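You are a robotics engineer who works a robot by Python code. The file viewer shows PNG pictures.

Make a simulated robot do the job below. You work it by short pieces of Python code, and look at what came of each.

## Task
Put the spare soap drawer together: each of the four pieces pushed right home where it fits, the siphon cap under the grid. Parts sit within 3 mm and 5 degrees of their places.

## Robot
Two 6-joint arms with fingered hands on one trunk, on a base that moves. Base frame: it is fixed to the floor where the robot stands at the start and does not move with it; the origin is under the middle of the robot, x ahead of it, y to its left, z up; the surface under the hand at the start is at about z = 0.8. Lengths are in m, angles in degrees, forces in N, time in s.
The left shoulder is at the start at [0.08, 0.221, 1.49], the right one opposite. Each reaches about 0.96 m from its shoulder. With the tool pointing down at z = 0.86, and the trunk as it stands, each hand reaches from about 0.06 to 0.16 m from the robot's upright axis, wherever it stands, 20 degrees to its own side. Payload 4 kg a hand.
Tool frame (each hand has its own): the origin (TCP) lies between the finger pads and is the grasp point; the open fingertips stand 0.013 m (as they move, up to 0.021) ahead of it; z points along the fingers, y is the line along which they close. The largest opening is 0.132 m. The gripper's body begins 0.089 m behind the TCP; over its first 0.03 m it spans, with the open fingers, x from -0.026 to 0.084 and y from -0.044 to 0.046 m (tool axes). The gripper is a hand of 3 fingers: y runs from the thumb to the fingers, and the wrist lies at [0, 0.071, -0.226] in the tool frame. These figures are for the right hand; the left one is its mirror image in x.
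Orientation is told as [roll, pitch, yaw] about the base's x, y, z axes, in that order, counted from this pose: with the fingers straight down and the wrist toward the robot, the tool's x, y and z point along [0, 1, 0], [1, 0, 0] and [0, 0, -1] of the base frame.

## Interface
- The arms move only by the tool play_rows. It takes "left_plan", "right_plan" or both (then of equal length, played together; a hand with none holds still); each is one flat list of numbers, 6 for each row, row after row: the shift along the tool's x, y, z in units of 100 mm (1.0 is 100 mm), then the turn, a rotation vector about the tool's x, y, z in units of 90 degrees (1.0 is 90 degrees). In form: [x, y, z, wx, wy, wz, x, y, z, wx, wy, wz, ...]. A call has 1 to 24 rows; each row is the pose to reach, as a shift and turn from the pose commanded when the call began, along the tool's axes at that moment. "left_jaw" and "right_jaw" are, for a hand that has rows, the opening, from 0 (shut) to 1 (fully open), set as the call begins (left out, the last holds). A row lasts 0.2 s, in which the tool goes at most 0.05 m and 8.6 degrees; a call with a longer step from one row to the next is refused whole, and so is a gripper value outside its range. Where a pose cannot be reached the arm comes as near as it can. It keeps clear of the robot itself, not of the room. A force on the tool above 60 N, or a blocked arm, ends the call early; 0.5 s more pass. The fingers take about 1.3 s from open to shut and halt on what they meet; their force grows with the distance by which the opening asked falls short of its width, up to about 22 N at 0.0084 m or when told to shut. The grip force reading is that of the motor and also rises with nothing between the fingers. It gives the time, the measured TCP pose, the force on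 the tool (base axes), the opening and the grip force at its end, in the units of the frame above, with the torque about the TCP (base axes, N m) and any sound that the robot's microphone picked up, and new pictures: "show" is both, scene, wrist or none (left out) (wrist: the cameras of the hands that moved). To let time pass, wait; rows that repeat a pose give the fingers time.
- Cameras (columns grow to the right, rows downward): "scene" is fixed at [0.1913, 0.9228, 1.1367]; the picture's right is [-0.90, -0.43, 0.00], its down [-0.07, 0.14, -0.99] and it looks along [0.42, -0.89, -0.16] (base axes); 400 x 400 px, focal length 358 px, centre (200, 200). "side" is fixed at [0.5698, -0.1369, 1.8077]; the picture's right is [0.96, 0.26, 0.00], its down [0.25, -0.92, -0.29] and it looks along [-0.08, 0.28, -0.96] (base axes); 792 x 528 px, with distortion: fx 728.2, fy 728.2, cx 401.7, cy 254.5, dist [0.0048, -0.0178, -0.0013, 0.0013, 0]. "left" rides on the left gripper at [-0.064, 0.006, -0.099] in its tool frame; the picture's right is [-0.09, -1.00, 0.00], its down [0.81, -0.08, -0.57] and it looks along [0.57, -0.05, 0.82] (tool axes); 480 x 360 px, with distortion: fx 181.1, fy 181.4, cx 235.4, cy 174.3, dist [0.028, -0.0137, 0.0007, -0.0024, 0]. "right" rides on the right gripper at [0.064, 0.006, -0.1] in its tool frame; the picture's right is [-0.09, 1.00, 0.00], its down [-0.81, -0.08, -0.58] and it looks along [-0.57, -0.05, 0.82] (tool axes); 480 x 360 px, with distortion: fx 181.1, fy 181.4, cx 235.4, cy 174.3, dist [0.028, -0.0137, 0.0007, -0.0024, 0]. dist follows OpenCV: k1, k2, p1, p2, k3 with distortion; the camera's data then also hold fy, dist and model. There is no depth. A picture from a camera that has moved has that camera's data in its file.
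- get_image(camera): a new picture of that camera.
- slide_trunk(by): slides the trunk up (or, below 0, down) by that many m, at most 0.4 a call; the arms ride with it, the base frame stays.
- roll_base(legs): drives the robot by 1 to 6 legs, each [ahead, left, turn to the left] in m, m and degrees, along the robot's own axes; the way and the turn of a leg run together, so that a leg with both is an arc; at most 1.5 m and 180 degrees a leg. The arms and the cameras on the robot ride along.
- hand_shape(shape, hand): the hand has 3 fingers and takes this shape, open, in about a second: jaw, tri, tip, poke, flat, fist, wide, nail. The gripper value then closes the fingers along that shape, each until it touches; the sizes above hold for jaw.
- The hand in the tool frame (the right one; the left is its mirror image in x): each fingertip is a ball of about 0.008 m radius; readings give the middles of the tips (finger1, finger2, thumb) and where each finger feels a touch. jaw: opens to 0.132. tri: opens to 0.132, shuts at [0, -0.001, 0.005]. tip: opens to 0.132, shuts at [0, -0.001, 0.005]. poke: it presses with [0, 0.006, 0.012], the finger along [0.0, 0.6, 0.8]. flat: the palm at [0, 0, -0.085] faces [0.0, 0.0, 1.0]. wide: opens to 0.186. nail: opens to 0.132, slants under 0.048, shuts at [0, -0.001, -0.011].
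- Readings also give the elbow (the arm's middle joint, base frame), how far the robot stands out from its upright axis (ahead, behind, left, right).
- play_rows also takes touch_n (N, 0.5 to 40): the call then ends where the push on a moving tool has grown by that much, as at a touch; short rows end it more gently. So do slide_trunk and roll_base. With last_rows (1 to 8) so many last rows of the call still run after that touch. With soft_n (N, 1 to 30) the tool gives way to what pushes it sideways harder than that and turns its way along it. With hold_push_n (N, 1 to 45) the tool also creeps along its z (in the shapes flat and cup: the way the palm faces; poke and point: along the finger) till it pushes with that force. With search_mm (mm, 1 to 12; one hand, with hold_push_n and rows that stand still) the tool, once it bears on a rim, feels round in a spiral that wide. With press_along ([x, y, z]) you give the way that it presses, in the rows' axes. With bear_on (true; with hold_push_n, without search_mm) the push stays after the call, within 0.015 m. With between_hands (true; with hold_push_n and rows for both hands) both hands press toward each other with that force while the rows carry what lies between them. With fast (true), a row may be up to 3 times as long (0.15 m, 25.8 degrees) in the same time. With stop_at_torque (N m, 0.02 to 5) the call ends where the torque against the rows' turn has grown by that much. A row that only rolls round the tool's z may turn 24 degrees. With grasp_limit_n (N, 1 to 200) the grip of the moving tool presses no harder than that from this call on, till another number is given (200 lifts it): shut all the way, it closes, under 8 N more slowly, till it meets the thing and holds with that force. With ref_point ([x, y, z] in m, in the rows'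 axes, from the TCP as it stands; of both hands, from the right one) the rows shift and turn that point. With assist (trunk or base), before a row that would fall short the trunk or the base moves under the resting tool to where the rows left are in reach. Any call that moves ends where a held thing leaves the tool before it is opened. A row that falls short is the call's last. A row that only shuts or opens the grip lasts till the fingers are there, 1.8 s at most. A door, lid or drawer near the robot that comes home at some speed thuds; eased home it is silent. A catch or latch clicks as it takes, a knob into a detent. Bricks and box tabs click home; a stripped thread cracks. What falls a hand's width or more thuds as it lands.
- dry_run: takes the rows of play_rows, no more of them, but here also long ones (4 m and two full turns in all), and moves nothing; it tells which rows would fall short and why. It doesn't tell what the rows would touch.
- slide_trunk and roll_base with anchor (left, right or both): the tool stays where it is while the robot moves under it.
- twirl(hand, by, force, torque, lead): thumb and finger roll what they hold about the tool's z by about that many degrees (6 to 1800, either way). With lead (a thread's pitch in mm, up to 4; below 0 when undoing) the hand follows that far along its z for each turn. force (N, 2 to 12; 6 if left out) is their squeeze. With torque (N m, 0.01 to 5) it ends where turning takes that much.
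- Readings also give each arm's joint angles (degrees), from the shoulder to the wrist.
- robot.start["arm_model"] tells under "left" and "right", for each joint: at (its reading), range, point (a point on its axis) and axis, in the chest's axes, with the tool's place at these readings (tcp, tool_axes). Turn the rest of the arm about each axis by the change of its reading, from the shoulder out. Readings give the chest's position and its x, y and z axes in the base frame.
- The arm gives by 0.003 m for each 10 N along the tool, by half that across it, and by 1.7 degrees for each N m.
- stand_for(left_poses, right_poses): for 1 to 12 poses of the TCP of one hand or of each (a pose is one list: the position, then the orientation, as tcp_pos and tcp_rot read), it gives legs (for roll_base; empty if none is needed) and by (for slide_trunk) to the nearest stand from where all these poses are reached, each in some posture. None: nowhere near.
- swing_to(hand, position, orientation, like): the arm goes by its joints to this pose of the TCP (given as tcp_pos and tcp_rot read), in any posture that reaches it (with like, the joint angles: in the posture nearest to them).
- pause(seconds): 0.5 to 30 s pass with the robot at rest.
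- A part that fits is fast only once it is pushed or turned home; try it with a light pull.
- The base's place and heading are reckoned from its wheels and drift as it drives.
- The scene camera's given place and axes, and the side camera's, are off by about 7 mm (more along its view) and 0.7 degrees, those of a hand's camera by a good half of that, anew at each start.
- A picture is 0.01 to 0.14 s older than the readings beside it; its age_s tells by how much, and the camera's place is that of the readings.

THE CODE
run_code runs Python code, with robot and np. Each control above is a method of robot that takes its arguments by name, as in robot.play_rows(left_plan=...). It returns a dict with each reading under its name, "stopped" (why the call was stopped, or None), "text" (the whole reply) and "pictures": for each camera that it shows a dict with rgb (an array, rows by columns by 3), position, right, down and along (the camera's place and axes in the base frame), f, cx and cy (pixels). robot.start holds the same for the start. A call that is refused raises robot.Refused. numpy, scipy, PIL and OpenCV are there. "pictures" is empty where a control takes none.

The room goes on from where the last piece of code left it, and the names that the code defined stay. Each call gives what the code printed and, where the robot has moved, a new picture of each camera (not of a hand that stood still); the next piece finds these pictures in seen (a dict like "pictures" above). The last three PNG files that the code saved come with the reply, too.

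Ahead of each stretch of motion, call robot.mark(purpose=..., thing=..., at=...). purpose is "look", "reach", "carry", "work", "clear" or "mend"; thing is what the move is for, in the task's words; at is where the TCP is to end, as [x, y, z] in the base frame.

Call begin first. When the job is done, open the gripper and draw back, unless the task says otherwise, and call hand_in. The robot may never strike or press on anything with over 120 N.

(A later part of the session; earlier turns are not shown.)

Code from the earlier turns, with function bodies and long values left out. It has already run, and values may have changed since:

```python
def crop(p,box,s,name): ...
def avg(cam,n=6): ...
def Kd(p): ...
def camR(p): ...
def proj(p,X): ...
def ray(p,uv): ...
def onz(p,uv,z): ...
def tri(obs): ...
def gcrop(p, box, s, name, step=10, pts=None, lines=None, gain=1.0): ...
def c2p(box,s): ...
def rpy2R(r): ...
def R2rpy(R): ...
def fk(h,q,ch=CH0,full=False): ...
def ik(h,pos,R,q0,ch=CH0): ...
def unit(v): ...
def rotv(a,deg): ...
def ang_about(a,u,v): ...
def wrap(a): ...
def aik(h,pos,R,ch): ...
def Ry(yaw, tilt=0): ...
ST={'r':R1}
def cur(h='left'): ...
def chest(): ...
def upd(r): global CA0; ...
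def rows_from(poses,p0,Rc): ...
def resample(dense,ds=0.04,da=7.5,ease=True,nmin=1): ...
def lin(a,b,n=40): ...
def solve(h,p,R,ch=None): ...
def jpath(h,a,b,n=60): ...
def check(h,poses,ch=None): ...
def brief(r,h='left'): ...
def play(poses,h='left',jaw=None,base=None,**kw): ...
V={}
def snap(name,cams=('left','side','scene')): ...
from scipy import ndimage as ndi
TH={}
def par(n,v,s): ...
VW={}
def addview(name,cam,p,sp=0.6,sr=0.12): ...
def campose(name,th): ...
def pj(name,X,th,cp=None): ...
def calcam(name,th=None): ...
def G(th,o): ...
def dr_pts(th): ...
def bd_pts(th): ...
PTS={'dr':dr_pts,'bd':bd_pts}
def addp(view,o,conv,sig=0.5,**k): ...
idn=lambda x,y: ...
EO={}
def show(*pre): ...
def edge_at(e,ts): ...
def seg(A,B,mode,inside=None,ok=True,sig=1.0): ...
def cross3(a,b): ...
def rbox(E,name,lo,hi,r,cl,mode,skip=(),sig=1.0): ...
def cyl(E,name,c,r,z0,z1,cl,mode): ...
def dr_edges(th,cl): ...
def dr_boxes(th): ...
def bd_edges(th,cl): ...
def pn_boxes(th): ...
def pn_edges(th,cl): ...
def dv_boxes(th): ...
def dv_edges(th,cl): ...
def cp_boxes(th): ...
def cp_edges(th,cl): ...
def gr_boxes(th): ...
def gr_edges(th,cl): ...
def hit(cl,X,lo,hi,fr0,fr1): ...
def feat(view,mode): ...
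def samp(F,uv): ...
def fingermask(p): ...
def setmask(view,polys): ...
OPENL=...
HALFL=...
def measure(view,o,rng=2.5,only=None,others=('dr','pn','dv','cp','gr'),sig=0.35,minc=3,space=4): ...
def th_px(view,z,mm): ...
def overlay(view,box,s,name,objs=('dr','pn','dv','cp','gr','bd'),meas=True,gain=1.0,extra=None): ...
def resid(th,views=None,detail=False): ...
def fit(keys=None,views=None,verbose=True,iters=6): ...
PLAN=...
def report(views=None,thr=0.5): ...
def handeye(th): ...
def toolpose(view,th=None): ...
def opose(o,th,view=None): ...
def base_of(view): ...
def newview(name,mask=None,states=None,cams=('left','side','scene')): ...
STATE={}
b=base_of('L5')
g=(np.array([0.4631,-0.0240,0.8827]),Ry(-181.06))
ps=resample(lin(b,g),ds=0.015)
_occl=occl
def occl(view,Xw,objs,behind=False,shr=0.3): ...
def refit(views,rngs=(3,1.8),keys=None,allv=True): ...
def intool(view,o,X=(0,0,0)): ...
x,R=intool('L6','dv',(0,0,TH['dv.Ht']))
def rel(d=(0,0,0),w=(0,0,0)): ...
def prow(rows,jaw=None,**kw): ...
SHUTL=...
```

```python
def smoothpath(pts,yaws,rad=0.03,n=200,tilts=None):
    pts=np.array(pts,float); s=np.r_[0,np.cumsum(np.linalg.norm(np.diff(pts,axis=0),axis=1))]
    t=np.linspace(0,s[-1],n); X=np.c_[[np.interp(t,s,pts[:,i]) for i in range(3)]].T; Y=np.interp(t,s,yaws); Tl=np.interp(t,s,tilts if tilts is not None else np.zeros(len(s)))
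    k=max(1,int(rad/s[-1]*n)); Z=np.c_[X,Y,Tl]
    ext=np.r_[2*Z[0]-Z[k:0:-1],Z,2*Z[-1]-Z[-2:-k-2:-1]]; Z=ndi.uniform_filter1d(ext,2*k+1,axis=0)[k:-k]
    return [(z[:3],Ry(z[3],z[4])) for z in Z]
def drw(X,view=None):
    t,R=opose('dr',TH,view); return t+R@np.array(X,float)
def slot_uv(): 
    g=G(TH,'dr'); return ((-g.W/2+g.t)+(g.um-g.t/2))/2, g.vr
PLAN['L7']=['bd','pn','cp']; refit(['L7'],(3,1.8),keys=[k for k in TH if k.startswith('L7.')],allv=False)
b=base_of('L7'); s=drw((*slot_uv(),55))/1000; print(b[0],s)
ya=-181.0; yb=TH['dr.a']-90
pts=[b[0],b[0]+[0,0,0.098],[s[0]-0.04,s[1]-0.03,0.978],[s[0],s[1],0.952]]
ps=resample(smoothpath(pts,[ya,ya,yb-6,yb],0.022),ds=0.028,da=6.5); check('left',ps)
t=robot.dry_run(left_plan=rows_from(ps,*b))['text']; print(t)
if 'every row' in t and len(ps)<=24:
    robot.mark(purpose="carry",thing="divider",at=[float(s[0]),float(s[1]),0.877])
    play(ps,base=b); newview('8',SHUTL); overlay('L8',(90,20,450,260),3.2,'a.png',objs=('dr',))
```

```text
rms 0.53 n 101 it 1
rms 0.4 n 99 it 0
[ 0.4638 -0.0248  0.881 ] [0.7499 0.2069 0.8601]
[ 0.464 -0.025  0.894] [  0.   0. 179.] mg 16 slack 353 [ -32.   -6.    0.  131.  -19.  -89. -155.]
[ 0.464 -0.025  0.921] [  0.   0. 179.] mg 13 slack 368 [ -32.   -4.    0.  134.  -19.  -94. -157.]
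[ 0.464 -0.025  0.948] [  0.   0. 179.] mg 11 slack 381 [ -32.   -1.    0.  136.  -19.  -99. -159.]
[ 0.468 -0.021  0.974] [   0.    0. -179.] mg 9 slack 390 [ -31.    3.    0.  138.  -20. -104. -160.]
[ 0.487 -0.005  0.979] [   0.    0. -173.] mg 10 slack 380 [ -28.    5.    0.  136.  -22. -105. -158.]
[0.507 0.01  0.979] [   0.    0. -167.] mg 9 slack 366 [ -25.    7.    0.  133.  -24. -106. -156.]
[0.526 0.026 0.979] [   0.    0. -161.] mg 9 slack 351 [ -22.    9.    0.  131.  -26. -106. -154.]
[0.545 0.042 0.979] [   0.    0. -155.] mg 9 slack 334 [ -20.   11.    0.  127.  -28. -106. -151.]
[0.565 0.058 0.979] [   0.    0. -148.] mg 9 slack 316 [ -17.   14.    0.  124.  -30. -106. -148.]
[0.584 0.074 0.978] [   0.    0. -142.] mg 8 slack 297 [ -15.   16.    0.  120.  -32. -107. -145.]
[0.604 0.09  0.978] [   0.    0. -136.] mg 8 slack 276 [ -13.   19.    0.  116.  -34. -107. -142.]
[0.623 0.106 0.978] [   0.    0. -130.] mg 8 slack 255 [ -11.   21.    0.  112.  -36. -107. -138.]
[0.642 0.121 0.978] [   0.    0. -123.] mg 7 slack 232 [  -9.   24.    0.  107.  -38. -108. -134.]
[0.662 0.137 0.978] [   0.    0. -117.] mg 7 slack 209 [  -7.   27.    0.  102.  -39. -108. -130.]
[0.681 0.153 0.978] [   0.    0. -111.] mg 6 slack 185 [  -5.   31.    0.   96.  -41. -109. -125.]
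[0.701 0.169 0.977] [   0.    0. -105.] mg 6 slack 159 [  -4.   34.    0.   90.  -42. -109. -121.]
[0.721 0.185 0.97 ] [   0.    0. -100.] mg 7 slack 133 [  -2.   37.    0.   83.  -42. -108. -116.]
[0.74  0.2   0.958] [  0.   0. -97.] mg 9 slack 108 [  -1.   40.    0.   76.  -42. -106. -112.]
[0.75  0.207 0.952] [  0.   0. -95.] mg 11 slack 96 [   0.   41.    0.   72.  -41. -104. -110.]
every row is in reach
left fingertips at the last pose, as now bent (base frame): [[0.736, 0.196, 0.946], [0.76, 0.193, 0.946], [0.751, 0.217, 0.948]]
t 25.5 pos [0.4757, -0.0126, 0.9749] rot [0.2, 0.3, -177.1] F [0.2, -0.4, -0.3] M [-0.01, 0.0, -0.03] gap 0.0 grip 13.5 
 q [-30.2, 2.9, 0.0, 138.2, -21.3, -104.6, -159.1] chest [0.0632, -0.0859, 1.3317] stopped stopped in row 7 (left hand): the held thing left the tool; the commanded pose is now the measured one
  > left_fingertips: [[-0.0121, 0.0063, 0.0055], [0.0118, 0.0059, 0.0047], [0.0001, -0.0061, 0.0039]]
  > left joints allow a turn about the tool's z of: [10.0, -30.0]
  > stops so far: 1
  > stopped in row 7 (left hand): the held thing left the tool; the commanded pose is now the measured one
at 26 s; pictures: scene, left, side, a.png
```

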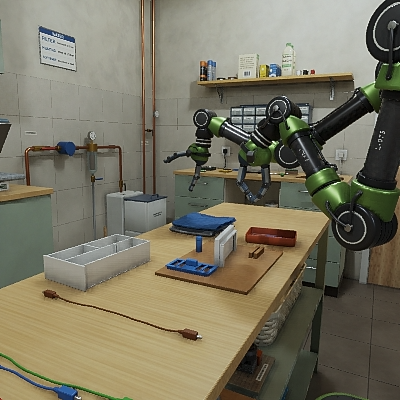

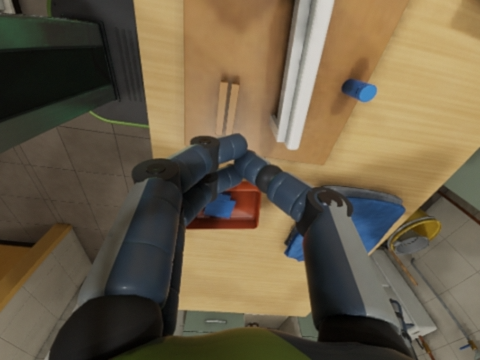

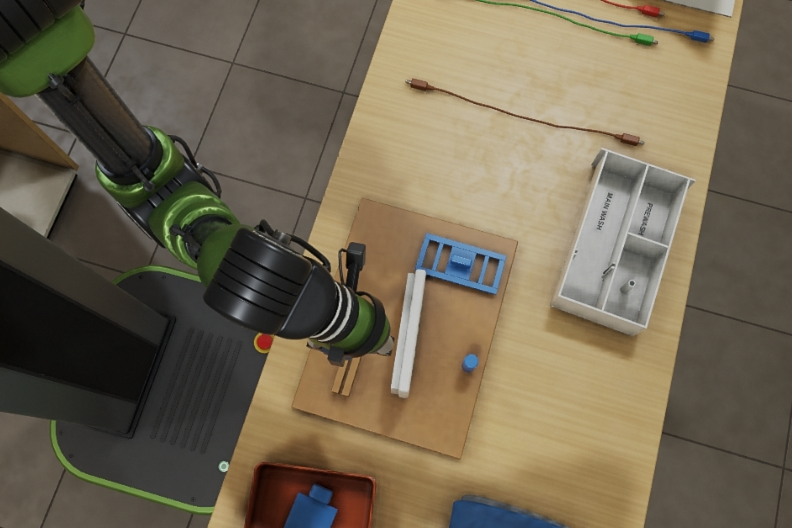

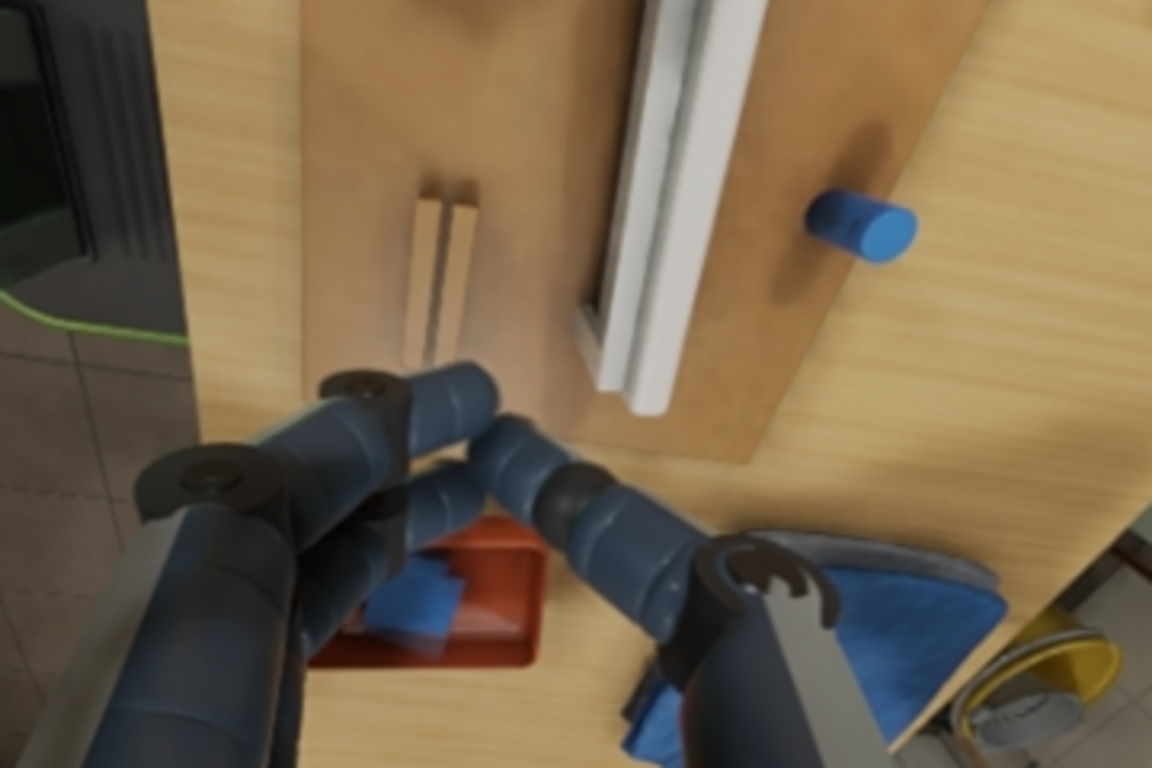

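```python
print(ST['r']['text'])
snap('8b',('left','side','scene','right'))
gcrop(V['8b']['side'],(235,445,395,528),7,'a.png'); gcrop(V['8b']['left'],(170,160,290,250),9,'b.png'); gcrop(V['8b']['scene'],(235,215,310,260),12,'c.png')
print(np.abs(V['8b']['side']['rgb'][440:,230:400].astype(int)-V['7']['side']['rgb'][440:,230:400]).mean())
```

```text
time_s: 25.5
left_tcp_pos: [0.4757, -0.0126, 0.9749]
left_tcp_rot: [0.2, 0.3, -177.1]
left_wrist_force: [0.2, -0.4, -0.3]
left_moment: [-0.01, 0.0, -0.03]
left_finger_gap: 0.0
left_gripper_force: 13.5
left_shape: jaw
left_fingertips: [[-0.0121, 0.0063, 0.0055], [0.0118, 0.0059, 0.0047], [0.0001, -0.0061, 0.0039]]
left_joint angles: [-30.2, 2.9, 0.0, 138.2, -21.3, -104.6, -159.1]
left_elbow: [0.1906, 0.1047, 0.9585]
right_tcp_pos: [0.8659, -0.3037, 0.9937]
right_tcp_rot: [-0.1, -44.9, -0.1]
right_wrist_force: [-0.4, 0.1, 0.7]
right_moment: [-0.02, 0.03, -0.02]
right_finger_gap: 0.1318
right_gripper_force: 0.0
right_shape: jaw
right_fingertips: [[0.0121, 0.0738, 0.0054], [-0.0124, 0.074, 0.0051], [-0.0002, -0.0747, 0.0043]]
right_joint angles: [-0.2, 44.5, 0.0, 71.5, -0.1, -111.1, 0.3]
right_elbow: [0.4319, -0.3052, 1.0917]
left joints allow a turn about the tool's z of: [10.0, -30.0]
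trunk travel left (down, up): [-0.584, 0.256]
robot x, y, heading: [0.0604, -0.0833, 0.2]
stands out: [0.873, 0.29, 0.318, 0.293]
chest position: [0.0632, -0.0859, 1.3317]
chest axes: [[1.0, 0.002, -0.0021], [-0.002, 1.0, 0.0003], [0.0021, -0.0003, 1.0]]
stops so far: 1
stopped in row 7 (left hand): the held thing left the tool; the commanded pose is now the measured one
13.45374331550802
at 26 s; pictures: a.png, b.png, c.png
```

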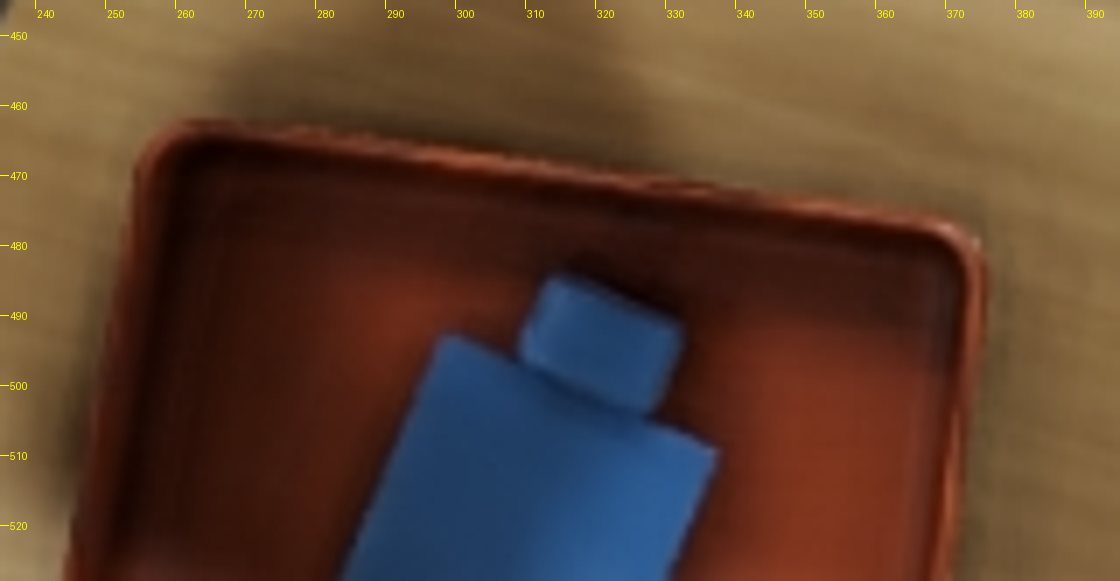

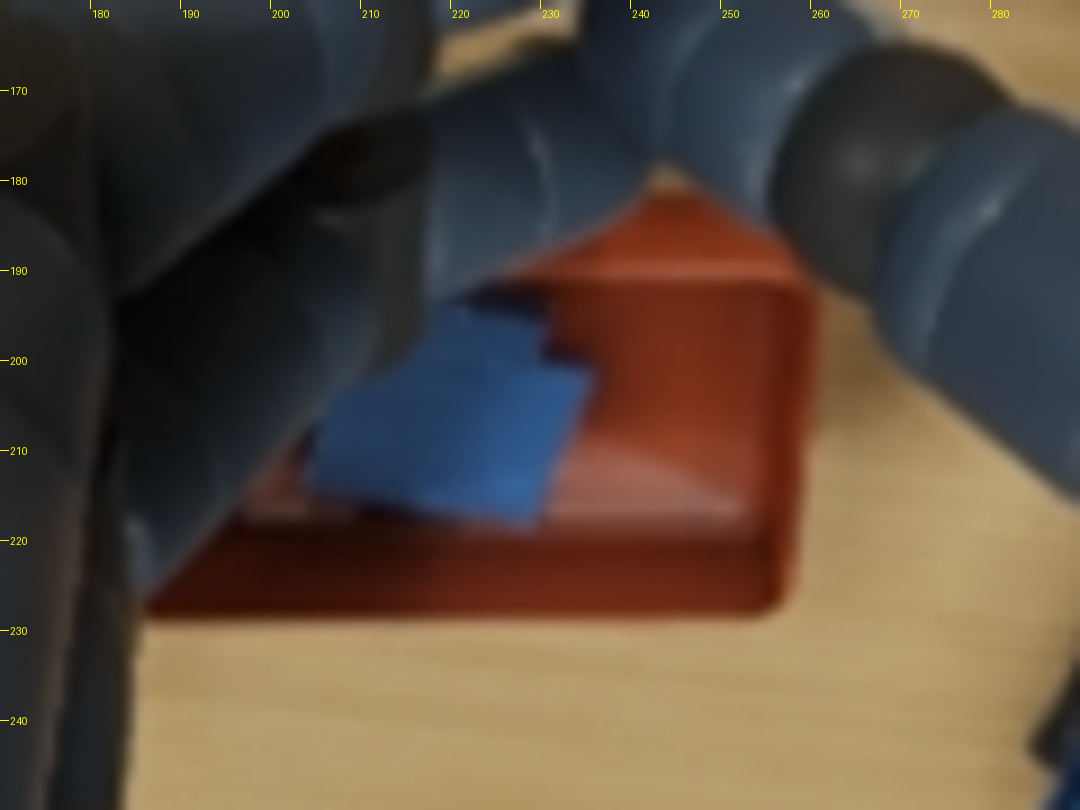

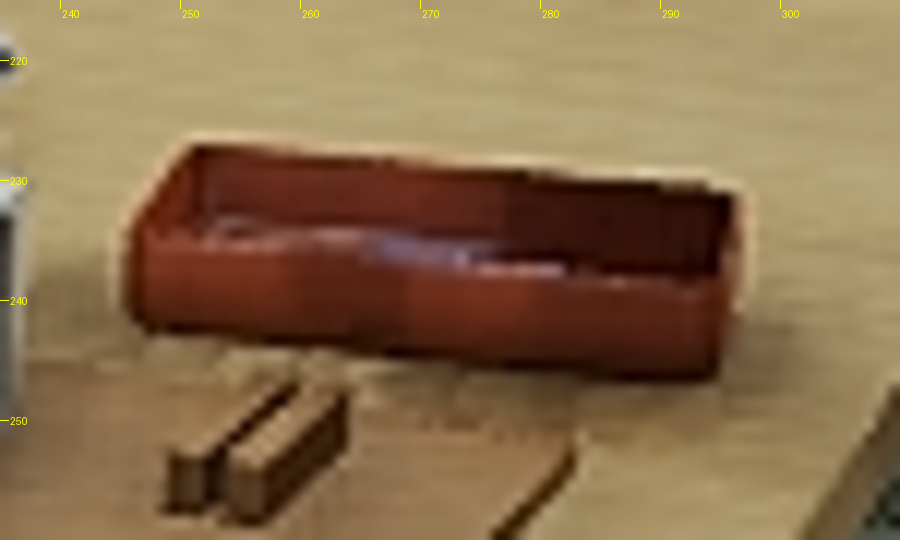

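```python
robot.mark(purpose="mend",thing="divider that fell into the tray",at=[0.47,-0.185,0.82])
r=upd(robot.hand_shape(shape='tip',hand='left')); brief(r)
par('dv1.x',465,30); par('dv1.y',-240,30); par('dv1.z',810,5); par('dv1.a',-7,10)
for v,uv in [('tab top l',(313,483.6)),('tab top r',(332.6,491.3)),('pl l',(298.3,492)),('pl r',(337.8,509))]: print(v,onz(calcam('S1'),uv,0.816))
for uv in [(253,466),(376,479),(244,528),(371,528)]: print('rim',onz(calcam('S1'),uv,0.836))
print(tri([(calcam('S1'),(375.5,478)),(calcam('L8'),(261,191.5)),(calcam('C'),(246,234.6))]))
print(tri([(calcam('L8'),(257.5,229)),(calcam('C'),(250.6,227))]))
```

```text
t 26.6 pos [0.4752, -0.0136, 0.9725] rot [0.2, 0.2, -177.1] F [-0.5, 0.7, 0.0] M [0.0, -0.03, -0.02] gap 0.1302 grip 0.1 
 q [-30.2, 2.9, 0.0, 138.1, -21.2, -104.6, -159.1] chest [0.0643, -0.086, 1.3322] stopped None
  > left_fingertips: [[-0.0121, 0.0685, 0.0068], [0.0121, 0.0691, 0.0069], [0.0001, -0.0689, 0.0059]]
  > stops so far: 1
tab top l [ 0.4623 -0.1797  0.816 ]
tab top r [ 0.4898 -0.1819  0.816 ]
pl l [ 0.447  -0.1949  0.816 ]
pl r [ 0.5028 -0.201   0.816 ]
rim [ 0.3832 -0.1793  0.836 ]
rim [ 0.5408 -0.1516  0.836 ]
rim [ 0.3968 -0.2537  0.836 ]
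rim [ 0.5512 -0.2102  0.836 ]
(array([ 0.5392, -0.1518,  0.8315]), [array([-0.6,  0.8]), array([-0.5, -0.9]), array([-0.5, -0.4])])
(array([ 0.5569, -0.2594,  0.8296]), [array([-0.2,  0. ]), array([-0.1, -0. ])])
at 27 s; pictures: scene, left, side
```

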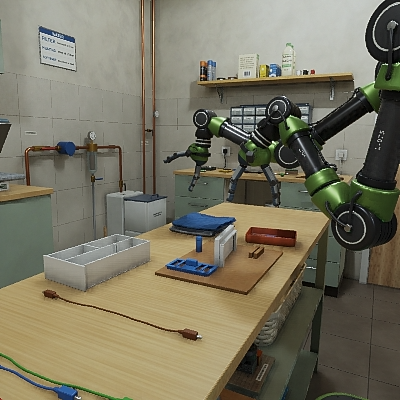

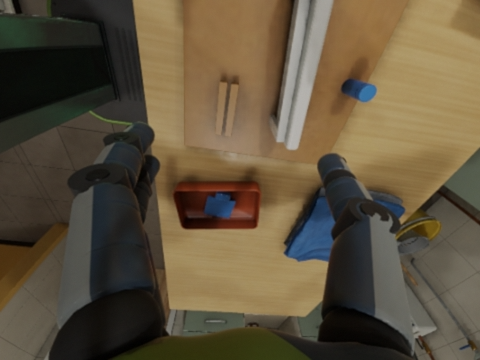

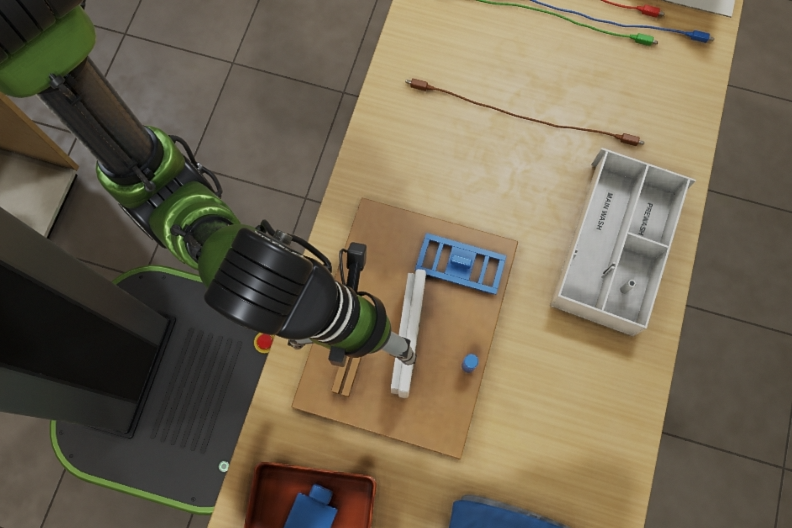

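```python
HALF=None
newview('9',OPENL,cams=('left',))
b=cur(); g=(np.array([0.475,-0.188,0.868]),Ry(-186))
ps=resample(smoothpath([b[0],[0.475,-0.15,0.93],g[0]],[-177.1,-184,-186],0.03),ds=0.025); check('left',ps[-2:])
t=robot.dry_run(left_plan=rows_from(ps,*b))['text']; print(t)
if 'every row' in t:
    play(ps,jaw=0.34); newview('10',HALFL); gcrop(V['10']['left'],(130,40,350,240),5,'a.png')
```

```text
[ 0.475 -0.182  0.878] [  0.   0. 174.] mg 26 slack 253 [ -49.    8.    0.  111.  -26.  -89. -143.]
[ 0.475 -0.188  0.868] [  0.   0. 174.] mg 28 slack 244 [ -50.    8.    0.  109.  -26.  -87. -142.]
every row is in reach
left fingertips at the last pose, as now bent (base frame): [[0.409, -0.168, 0.863], [0.407, -0.192, 0.863], [0.545, -0.194, 0.864]]
t 29.2 pos [0.4762, -0.1881, 0.8704] rot [0.1, 0.2, 174.3] F [-0.7, -0.9, -0.3] M [0.0, 0.02, 0.01] gap 0.0446 grip 0.0 
 q [-50.5, 8.3, 0.0, 110.3, -27.0, -87.6, -141.9] chest [0.0643, -0.0865, 1.3322] stopped None
  > left_fingertips: [[-0.0121, 0.0305, 0.0055], [0.0119, 0.0307, 0.0053], [0.0001, -0.0306, 0.0045]]
  > left joints allow a turn about the tool's z of: [30.0, -20.0]
  > stops so far: 1
at 29 s; pictures: scene, left, side, a.png
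```

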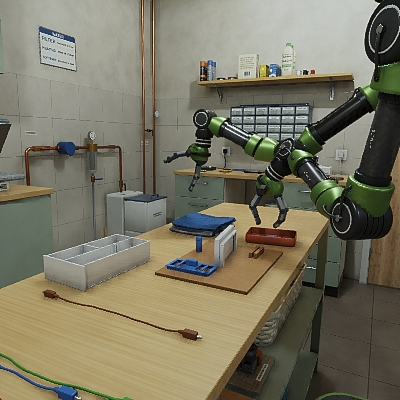

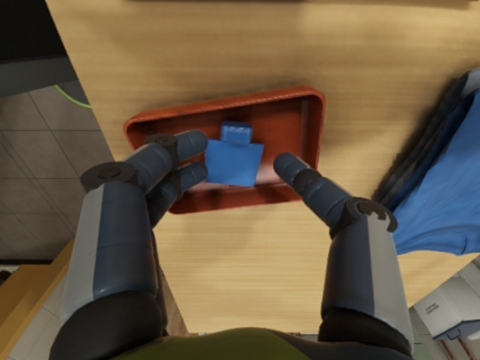

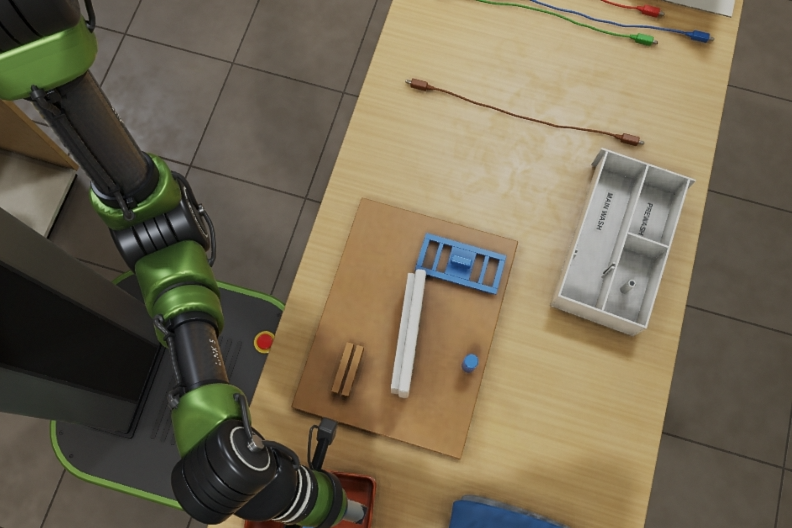

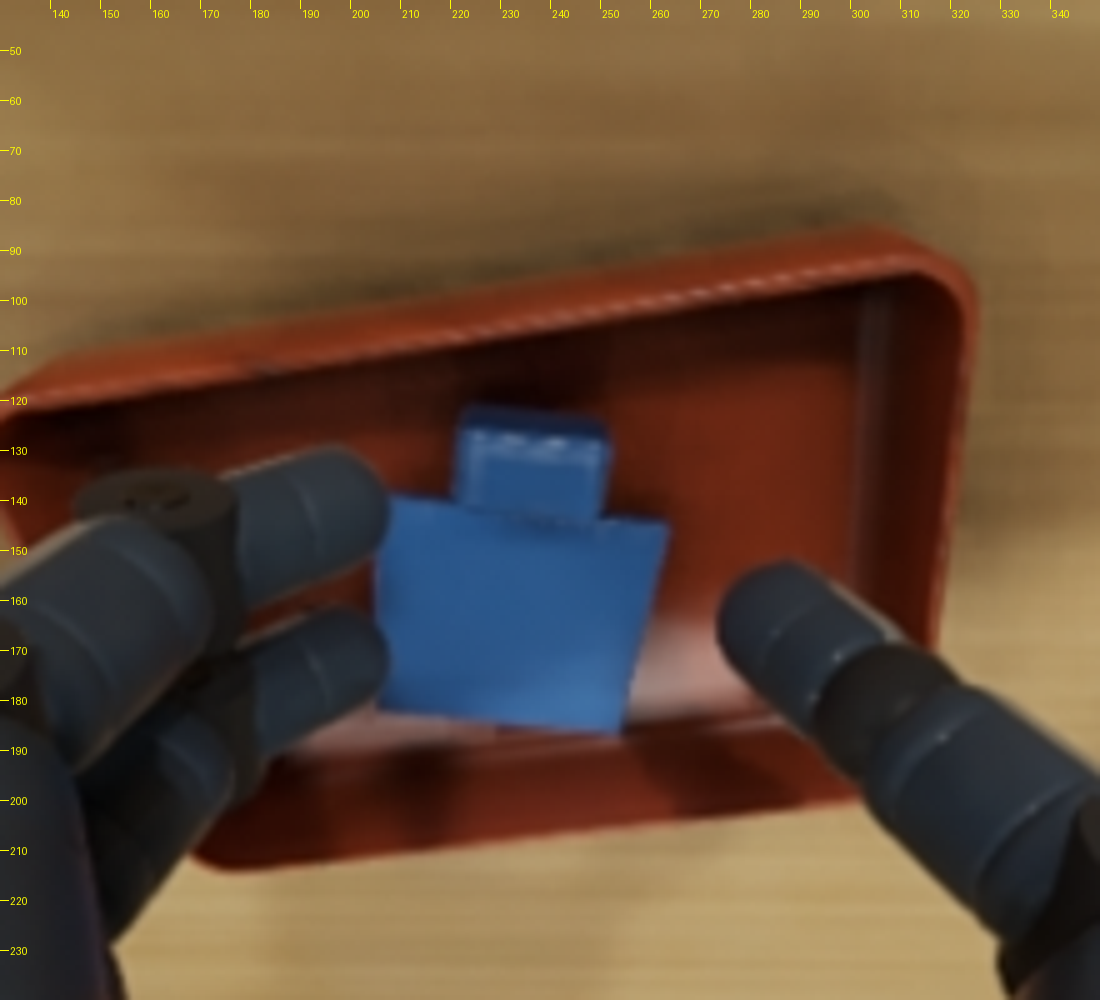

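```python
DVSKIP=()
for k in list(EO):
    if k[1]=='dv': print(k,[x[0] for x in EO[k]])
STATE={'dv':'dv1'}
addview('S_8b','side',V['8b']['side'])
for v in('S_8b','L9','L10','L8'): VW[v]['states']=dict(STATE)
par('dv1.x',468.5,30); par('dv1.y',-254,30); par('dv1.z',809,2); par('dv1.a',-6,10); par('dv1.tx',-85.7,1); par('dv1.ty',0,0.5)
def dv_pts(th):
    g=G(th,'dv'); return dict(tl=(-g.W/2,-g.T/2,g.H),tr=(g.W/2,-g.T/2,g.H),bl=(-g.W/2,-g.T/2,0),br=(g.W/2,-g.T/2,0))
PTS['dv']=dv_pts
addp('L10','dv',c2p((130,40),5),1.5,tr=(670,523),br=(622,736)); addp('S_8b','dv',idn,1.5,tl=(298.3,492),tr=(337.8,509))
fit(keys=[k for k in TH if k.startswith('dv1.')],views=['L10','S_8b'])
PLAN['S_8b']=['dv']; PLAN['L9']=['dv','bd','pn','cp']; PLAN['L10']=['dv']
refit(['S_8b','L9','L10'],(3,1.8))
show('z0','bd.T');show('dv');show('left','L10','L9')
overlay('L10',(190,105,290,200),10,'a.png',objs=('dv',)); overlay('S_8b',(270,470,350,528),10,'b.png',objs=('dv',))
```

```text
('S1', 'dv') ['py-z+', 'px-y+', 'px+y-', 'ty-z+', 'ty+z-', 'tx-z+']
('C', 'dv') ['px-y+', 'px+y-']
('R0', 'dv') ['py-z+', 'px-y+', 'px+y+', 'ty-z+', 'tx-z+', 'tx+z+', 'tx-y+', 'tx+y+']
('L4', 'dv') ['py+z+', 'px+y-', 'ty-z-', 'ty+z+']
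('L5', 'dv') ['py+z+', 'px-y+', 'ty-z-', 'ty+z+', 'tx+y-']
('L6', 'dv') ['py+z+', 'px-y+', 'ty-z-', 'ty+z+', 'tx+y-']
rms 0.22 n 14 it 1
rms 0.47 n 2523 it 1
rms 0.47 n 2522 it 1
z0 805.41(1.44)  bd.T 5.60(0.84)
dv.x 463.41(0.44)  dv.y -24.62(0.52)  dv.a -90.90(0.28)  dv.W 56.16(0.34)  dv.T 2.60(0.31)  dv.H 55.66(0.56)  dv.Lt 27.29(0.29)  dv.Tt 11.21(0.23)  dv.Ht 73.06(0.63)  dv.r 1.65(0.60)  dv1.x 466.90(0.76)  dv1.y -254.03(1.06)  dv1.z 808.41(1.29)  dv1.a -7.26(0.39)  dv1.tx -84.71(0.57)  dv1.ty -0.05(0.45)
left.p0 -4.27(0.47)  left.r0 -0.29(0.08)  left.p1 1.59(0.49)  left.r1 -0.05(0.10)  left.p2 -1.74(0.87)  left.r2 0.21(0.10)  L9.p0 -0.01(0.38)  L9.r0 -0.02(0.07)  L9.p1 0.13(0.37)  L9.r1 -0.04(0.07)  L9.p2 0.81(0.35)  L9.r2 -0.01(0.07)  L10.p0 0.46(0.41)  L10.r0 0.00(0.09)  L10.p1 -0.05(0.41)  L10.r1 0.06(0.09)  L10.p2 -0.14(0.47)  L10.r2 -0.01(0.10)
at 29 s; pictures: a.png, b.png
```

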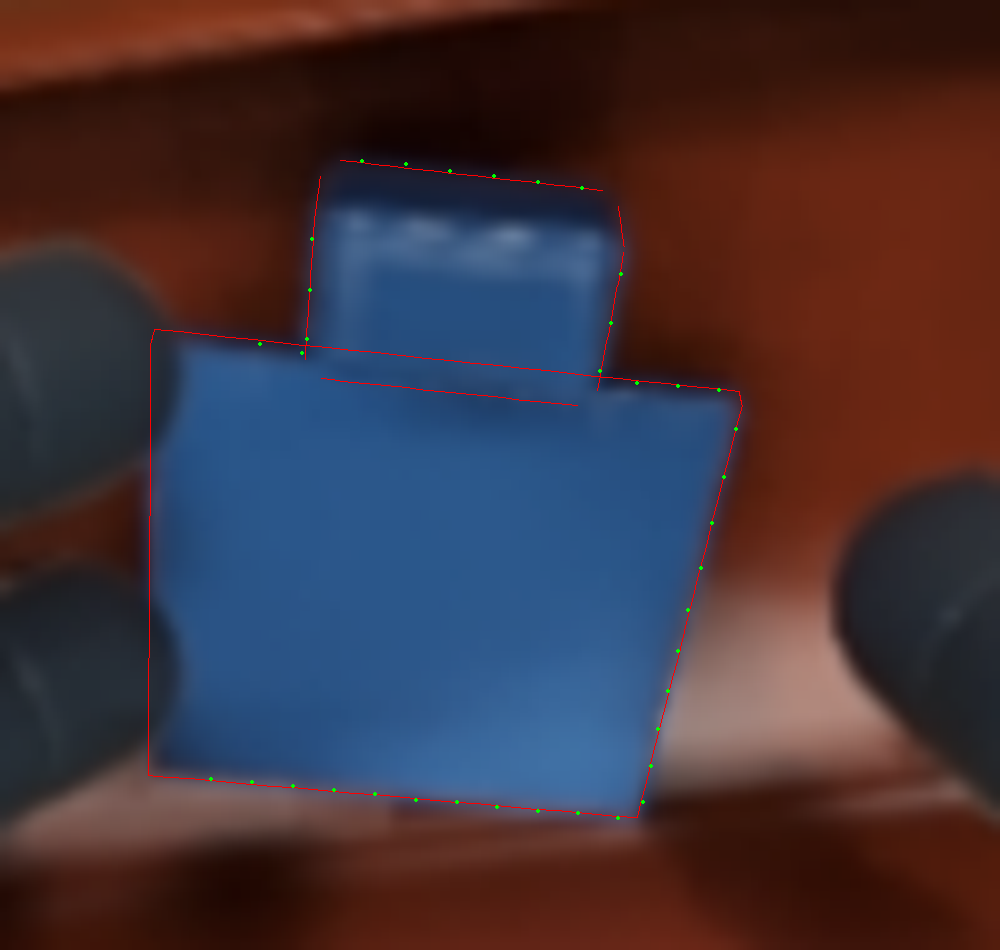

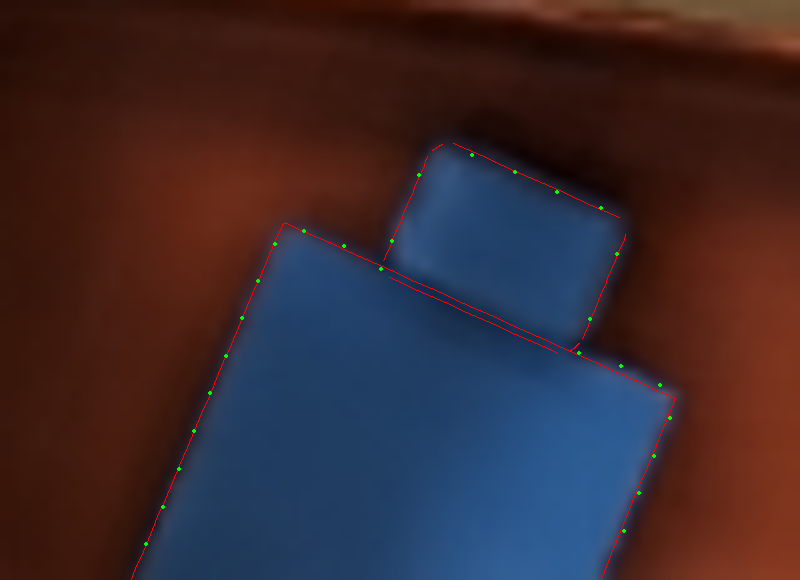

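```python
def tool_onx(uv,x,view='L10'):
    c=calcam(view); tp,tR=toolpose(view); o=tR.T@(c['position']*1000-tp); d=tR.T@ray(c,uv); return o+d*(x-o[0])/d[0]
print('f1 distal',tool_onx((162,140),-21),'f1 mid',tool_onx((105,177),-22),'th dist',tool_onx((307,181),0),'th mid',tool_onx((368,208),-10))
def grasp2(alpha,sx=-1,D=41.0):
    Tb=np.array([0,0,4.3]); F=np.array([sx*12.1,0,5.2]); dy=np.sqrt(D*D-12.1**2-0.81); Tb[1]=-dy/2; F[1]=dy/2
    e=unit(F-Tb); n=unit(np.array([0,0,1.])-e*e[2]); Mt=np.c_[e,n,np.cross(e,n)]
    a=np.radians(alpha)
    # piece frame: x width, y thickness (+y is down while it lies), z toward the tab
    ep=np.array([-1.,0,0]); npz=np.array([0,np.cos(a),-np.sin(a)]); Mp=np.c_[ep,npz,np.cross(ep,npz)]
    Rpt=Mp@Mt.T; mid=(Tb+F)/2; c=np.array([0,-1.4,TH['dv.H']+9.5])
    return c-Rpt@mid,Rpt     # tool pose in the piece frame
def toolfrom(t,R,g): return (t+R@g[0])/1000,R@g[1]
t1,Rp1=opose('dv',TH,'L10')
for al in(20,25,30,35,40):
    g=grasp2(al); pk=toolfrom(t1,Rp1,g); Rd=rotv([0,0,1],TH['dr.a'])
    s='al %d pick %s %s'%(al,pk[0].round(3),R2rpy(pk[1]).round(0)); q,mg,sl=solve('left',*pk); s+=' mg %d q %s'%(mg,q.round(0)); print(s)
    cam=pk[0]*1000+pk[1]@np.array([-84,6,-85]); print('    cam corner',cam.round(0), 'idle',(g[0]+g[1]@np.array([12.1,8,5.2])).round(1))
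    for dz in(0,0.08):
      for h in(14,70):
        pl=toolfrom(drw((*slot_uv(),h)),Rd,g); sols,sl=aik('left',pl[0],pl[1],chest()+[0,0,dz]); 
        print('    dz',dz,'h',h,pl[0].round(3),[(x[0].round(0).tolist(),round(x[1]),x[2].round(2).tolist()) for x in sols if x[0][5]<0],'wrist',(pl[0]+pl[1]@np.array([0,0.071,-0.226])).round(3))
```

```text
f1 distal [-21.      42.9516 -16.6671] f1 mid [-22.      51.0787 -50.5024] th dist [  0.     -40.0399 -13.7736] th mid [-10.     -54.0534 -44.6558]
al 20 pick [ 0.476 -0.194  0.822] [  14.   -5. -171.] mg 34 q [ -45.    4.    0.  106.  -21.  -80. -122.]
    cam corner [460. -94. 885.] idle [-2.3 -7.8 46.5]
    dz 0 h 14 [0.751 0.199 0.881] [([-16.0, 29.0, 0.0, 53.0, -88.0, -63.0, -148.0], 24, [0.35, 0.08, 1.02])] wrist [ 0.668 -0.015  0.939]
    dz 0 h 70 [0.751 0.199 0.937] [([-16.0, 27.0, 0.0, 65.0, -83.0, -64.0, -160.0], 12, [0.34, 0.08, 1.02])] wrist [ 0.668 -0.015  0.995]
    dz 0.08 h 14 [0.751 0.199 0.881] [] wrist [ 0.668 -0.015  0.939]
    dz 0.08 h 70 [0.751 0.199 0.937] [([-16.0, 31.0, 0.0, 45.0, -91.0, -63.0, -142.0], 30, [0.36, 0.07, 1.11])] wrist [ 0.668 -0.015  0.995]
al 25 pick [ 0.476 -0.194  0.822] [  19.   -7. -171.] mg 37 q [ -43.    2.    0.  108.  -17.  -77. -122.]
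    cam corner [461. -88. 876.] idle [-2.3 -9.4 47.1]
    dz 0 h 14 [0.751 0.199 0.881] [([-15.0, 28.0, 0.0, 58.0, -82.0, -62.0, -152.0], 20, [0.34, 0.08, 1.02])] wrist [ 0.668 -0.009  0.958]
    dz 0 h 70 [0.751 0.199 0.937] [([-15.0, 27.0, 0.0, 69.0, -77.0, -64.0, -163.0], 9, [0.34, 0.08, 1.02])] wrist [ 0.668 -0.009  1.014]
    dz 0.08 h 14 [0.751 0.199 0.881] [([-15.0, 36.0, 0.0, 29.0, -93.0, -61.0, -129.0], 27, [0.38, 0.07, 1.13])] wrist [ 0.668 -0.009  0.958]
    dz 0.08 h 70 [0.751 0.199 0.937] [([-15.0, 29.0, 0.0, 52.0, -84.0, -62.0, -146.0], 26, [0.35, 0.08, 1.1])] wrist [ 0.668 -0.009  1.014]
al 30 pick [ 0.476 -0.193  0.823] [  23.   -8. -172.] mg 37 q [ -41.    0.    0.  109.  -12.  -73. -122.]
    cam corner [462. -83. 867.] idle [ -2.3 -10.9  47.9]
    dz 0 h 14 [0.751 0.198 0.882] [([-14.0, 27.0, 0.0, 62.0, -75.0, -62.0, -155.0], 17, [0.34, 0.08, 1.02])] wrist [ 0.669 -0.002  0.977]
    dz 0 h 70 [0.751 0.198 0.938] [([-14.0, 27.0, 0.0, 72.0, -71.0, -65.0, -165.0], 7, [0.34, 0.08, 1.02])] wrist [ 0.669 -0.002  1.033]
    dz 0.08 h 14 [0.751 0.198 0.882] [([-15.0, 32.0, 0.0, 40.0, -85.0, -59.0, -136.0], 36, [0.36, 0.08, 1.12])] wrist [ 0.669 -0.002  0.977]
    dz 0.08 h 70 [0.751 0.198 0.938] [([-14.0, 28.0, 0.0, 57.0, -78.0, -61.0, -150.0], 22, [0.34, 0.08, 1.1])] wrist [ 0.669 -0.002  1.033]
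al 35 pick [ 0.477 -0.193  0.823] [  28.   -9. -173.] mg 37 q [ -38.   -1.    0.  110.   -7.  -70. -122.]
    cam corner [462. -79. 858.] idle [ -2.3 -12.4  48.8]
    dz 0 h 14 [0.751 0.198 0.883] [([-14.0, 27.0, 0.0, 66.0, -69.0, -62.0, -158.0], 14, [0.34, 0.09, 1.02])] wrist [0.67  0.007 0.996]
    dz 0 h 70 [0.751 0.198 0.939] [([-14.0, 27.0, 0.0, 75.0, -65.0, -65.0, -168.0], 4, [0.34, 0.09, 1.02])] wrist [0.67  0.007 1.052]
    dz 0.08 h 14 [0.751 0.198 0.883] [([-14.0, 30.0, 0.0, 47.0, -78.0, -57.0, -141.0], 31, [0.35, 0.08, 1.11])] wrist [0.67  0.007 0.996]
    dz 0.08 h 70 [0.751 0.198 0.939] [([-14.0, 27.0, 0.0, 61.0, -71.0, -60.0, -154.0], 18, [0.34, 0.09, 1.1])] wrist [0.67  0.007 1.052]
al 40 pick [ 0.477 -0.192  0.823] [  33.  -11. -174.] mg 36 q [ -36.   -3.    0.  110.   -2.  -66. -123.]
    cam corner [462. -76. 849.] idle [ -2.3 -13.8  49.8]
    dz 0 h 14 [0.751 0.198 0.883] [([-12.0, 26.0, 0.0, 70.0, -62.0, -62.0, -161.0], 11, [0.33, 0.09, 1.01])] wrist [0.671 0.017 1.013]
    dz 0 h 70 [0.751 0.198 0.939] [([-12.0, 27.0, 0.0, 78.0, -59.0, -67.0, -170.0], 2, [0.34, 0.09, 1.02])] wrist [0.671 0.017 1.069]
    dz 0.08 h 14 [0.751 0.198 0.883] [([-12.0, 29.0, 0.0, 53.0, -71.0, -56.0, -145.0], 27, [0.35, 0.09, 1.1])] wrist [0.671 0.017 1.013]
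    dz 0.08 h 70 [0.751 0.198 0.939] [([-12.0, 27.0, 0.0, 65.0, -64.0, -60.0, -157.0], 15, [0.34, 0.09, 1.09])] wrist [0.671 0.017 1.069]
at 29 s; pictures: none, as the robot has not moved
```

```python
def grasp2(alpha,b=10.5,D=41.0):
    Tb=np.array([0,0,4.3]); F=np.array([-12.1,0,5.2]); dy=np.sqrt(D*D-12.1**2-0.81); Tb[1]=-dy/2; F[1]=dy/2
    e=unit(F-Tb); n=unit(np.array([0,0,1.])-e*e[2]); Mt=np.c_[e,n,np.cross(e,n)]; a=np.radians(alpha)
    ep=np.array([-1.,0,0]); npz=np.array([0,np.cos(a),-np.sin(a)]); Rpt=np.c_[ep,npz,np.cross(ep,npz)]@Mt.T
    return np.array([0,-1.4,TH['dv.H']+b])-Rpt@((Tb+F)/2),Rpt
G2=grasp2(33); pk=toolfrom(t1,Rp1,G2)
ra,rb=[onz(calcam('L10'),uv,0.831)*1000 for uv in[(130,121.6),(310,92)]]; print(ra,rb)
def caps(h=26):
    out=[]
    for x in(-12,12): out+=[(np.array([x,h,5.]),np.array([x,h+14,-17.]),9),(np.array([x,h+14,-17.]),np.array([x,50,-50.]),11),(np.array([x,50,-50.]),np.array([x,35,-95.]),13)]
    out+=[(np.array([0,-h,4.]),np.array([0,-h-11,-14.]),9),(np.array([0,-h-11,-14.]),np.array([0,-53,-45.]),11),(np.array([0,-53,-45.]),np.array([0,-35,-95.]),13)]
    return out
rim=ra+(rb-ra)*np.linspace(-0.1,1.1,100)[:,None]
for A,B,rr in caps():
    X=pk[0]*1000+(A+(B-A)*np.linspace(0,1,30)[:,None])@pk[1].T
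    print(round(np.linalg.norm(X[:,None]-rim[None],axis=2).min()-rr,1),X[0].round(1))
b=base_of('L10'); pre=(pk[0]+[0,0,0.014],pk[1])
dense=lin(b,(pre[0]+[0,0,0.008],pre[1]))+lin((pre[0]+[0,0,0.008],pre[1]),pre,5)[1:]
ps=resample(dense,ds=0.012,da=6)
t=robot.dry_run(left_plan=rows_from(ps,*b))['text']; print(t,len(ps))
```

```text
[ 392.283  -172.8333  831.    ] [ 528.3418 -152.6845  831.    ]
5.5 [ 448.6 -187.   817.1]
3.6 [ 436.6 -178.8  838.7]
25.6 [ 429.5 -164.9  869.5]
29.4 [ 453.  -208.1  827.6]
27.5 [ 441.1 -199.9  849.3]
39.6 [ 433.9 -186.   880. ]
16.7 [ 501.8 -190.4  815.2]
10.8 [ 514.  -180.7  829.4]
13.3 [ 532.2 -164.4  854.4]
every row is in reach
left fingertips at the last pose, as now bent (base frame): [[0.444, -0.186, 0.831], [0.448, -0.207, 0.842], [0.506, -0.188, 0.828]] 7
at 29 s; pictures: scene, side
```

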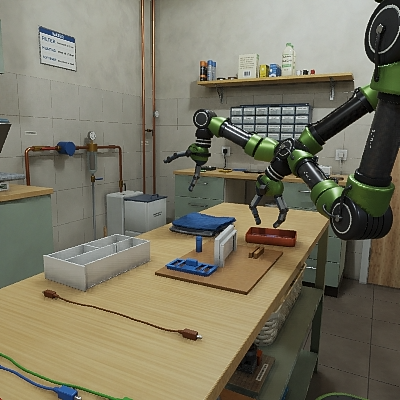

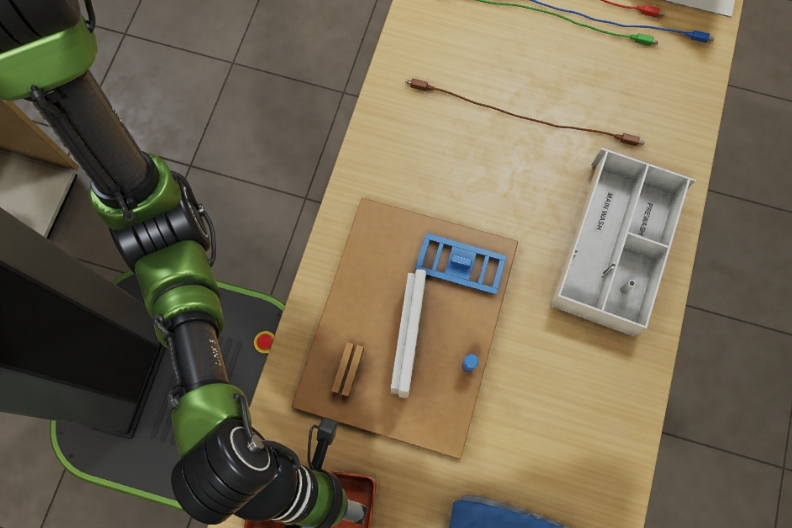

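```python
G2=grasp2(32); pk=toolfrom(t1,Rp1,G2); pre=(pk[0]+[0,0,0.014],pk[1])
dense=lin(b,(pre[0]+[0,0,0.008],pre[1]))+lin((pre[0]+[0,0,0.008],pre[1]),pre,5)[1:]
ps=resample(dense,ds=0.012,da=6)
robot.mark(purpose="mend",thing="divider in the tray, pinch its tab",at=[float(x) for x in pk[0]])
play(ps,base=b,jaw=0.27)
M27=[[(143,132),(205,125),(217,138),(217,183),(168,218),(155,250),(172,360),(45,360),(78,170)],[(264,155),(285,148),(348,192),(398,208),(420,360),(313,360),(322,230),(268,180)]]
newview('11',M27); overlay('L11',(150,90,330,230),6,'a.png',objs=('dv',))
```

```text
t 31.2 pos [0.475, -0.1906, 0.8353] rot [25.1, -8.7, -172.3] F [0.3, -0.5, -1.1] M [0.0, -0.03, -0.01] gap 0.0341 grip 0.0 
 q [-40.2, -0.2, 0.0, 112.3, -10.4, -74.9, -122.1] chest [0.0643, -0.0863, 1.3322] stopped None
  > left_fingertips: [[-0.0119, 0.0263, 0.0052], [0.0124, 0.0264, 0.0062], [-0.0006, -0.0274, 0.005]]
  > left joints allow a turn about the tool's z of: [40.0, -60.0]
  > stops so far: 1
at 31 s; pictures: scene, left, side, a.png
```

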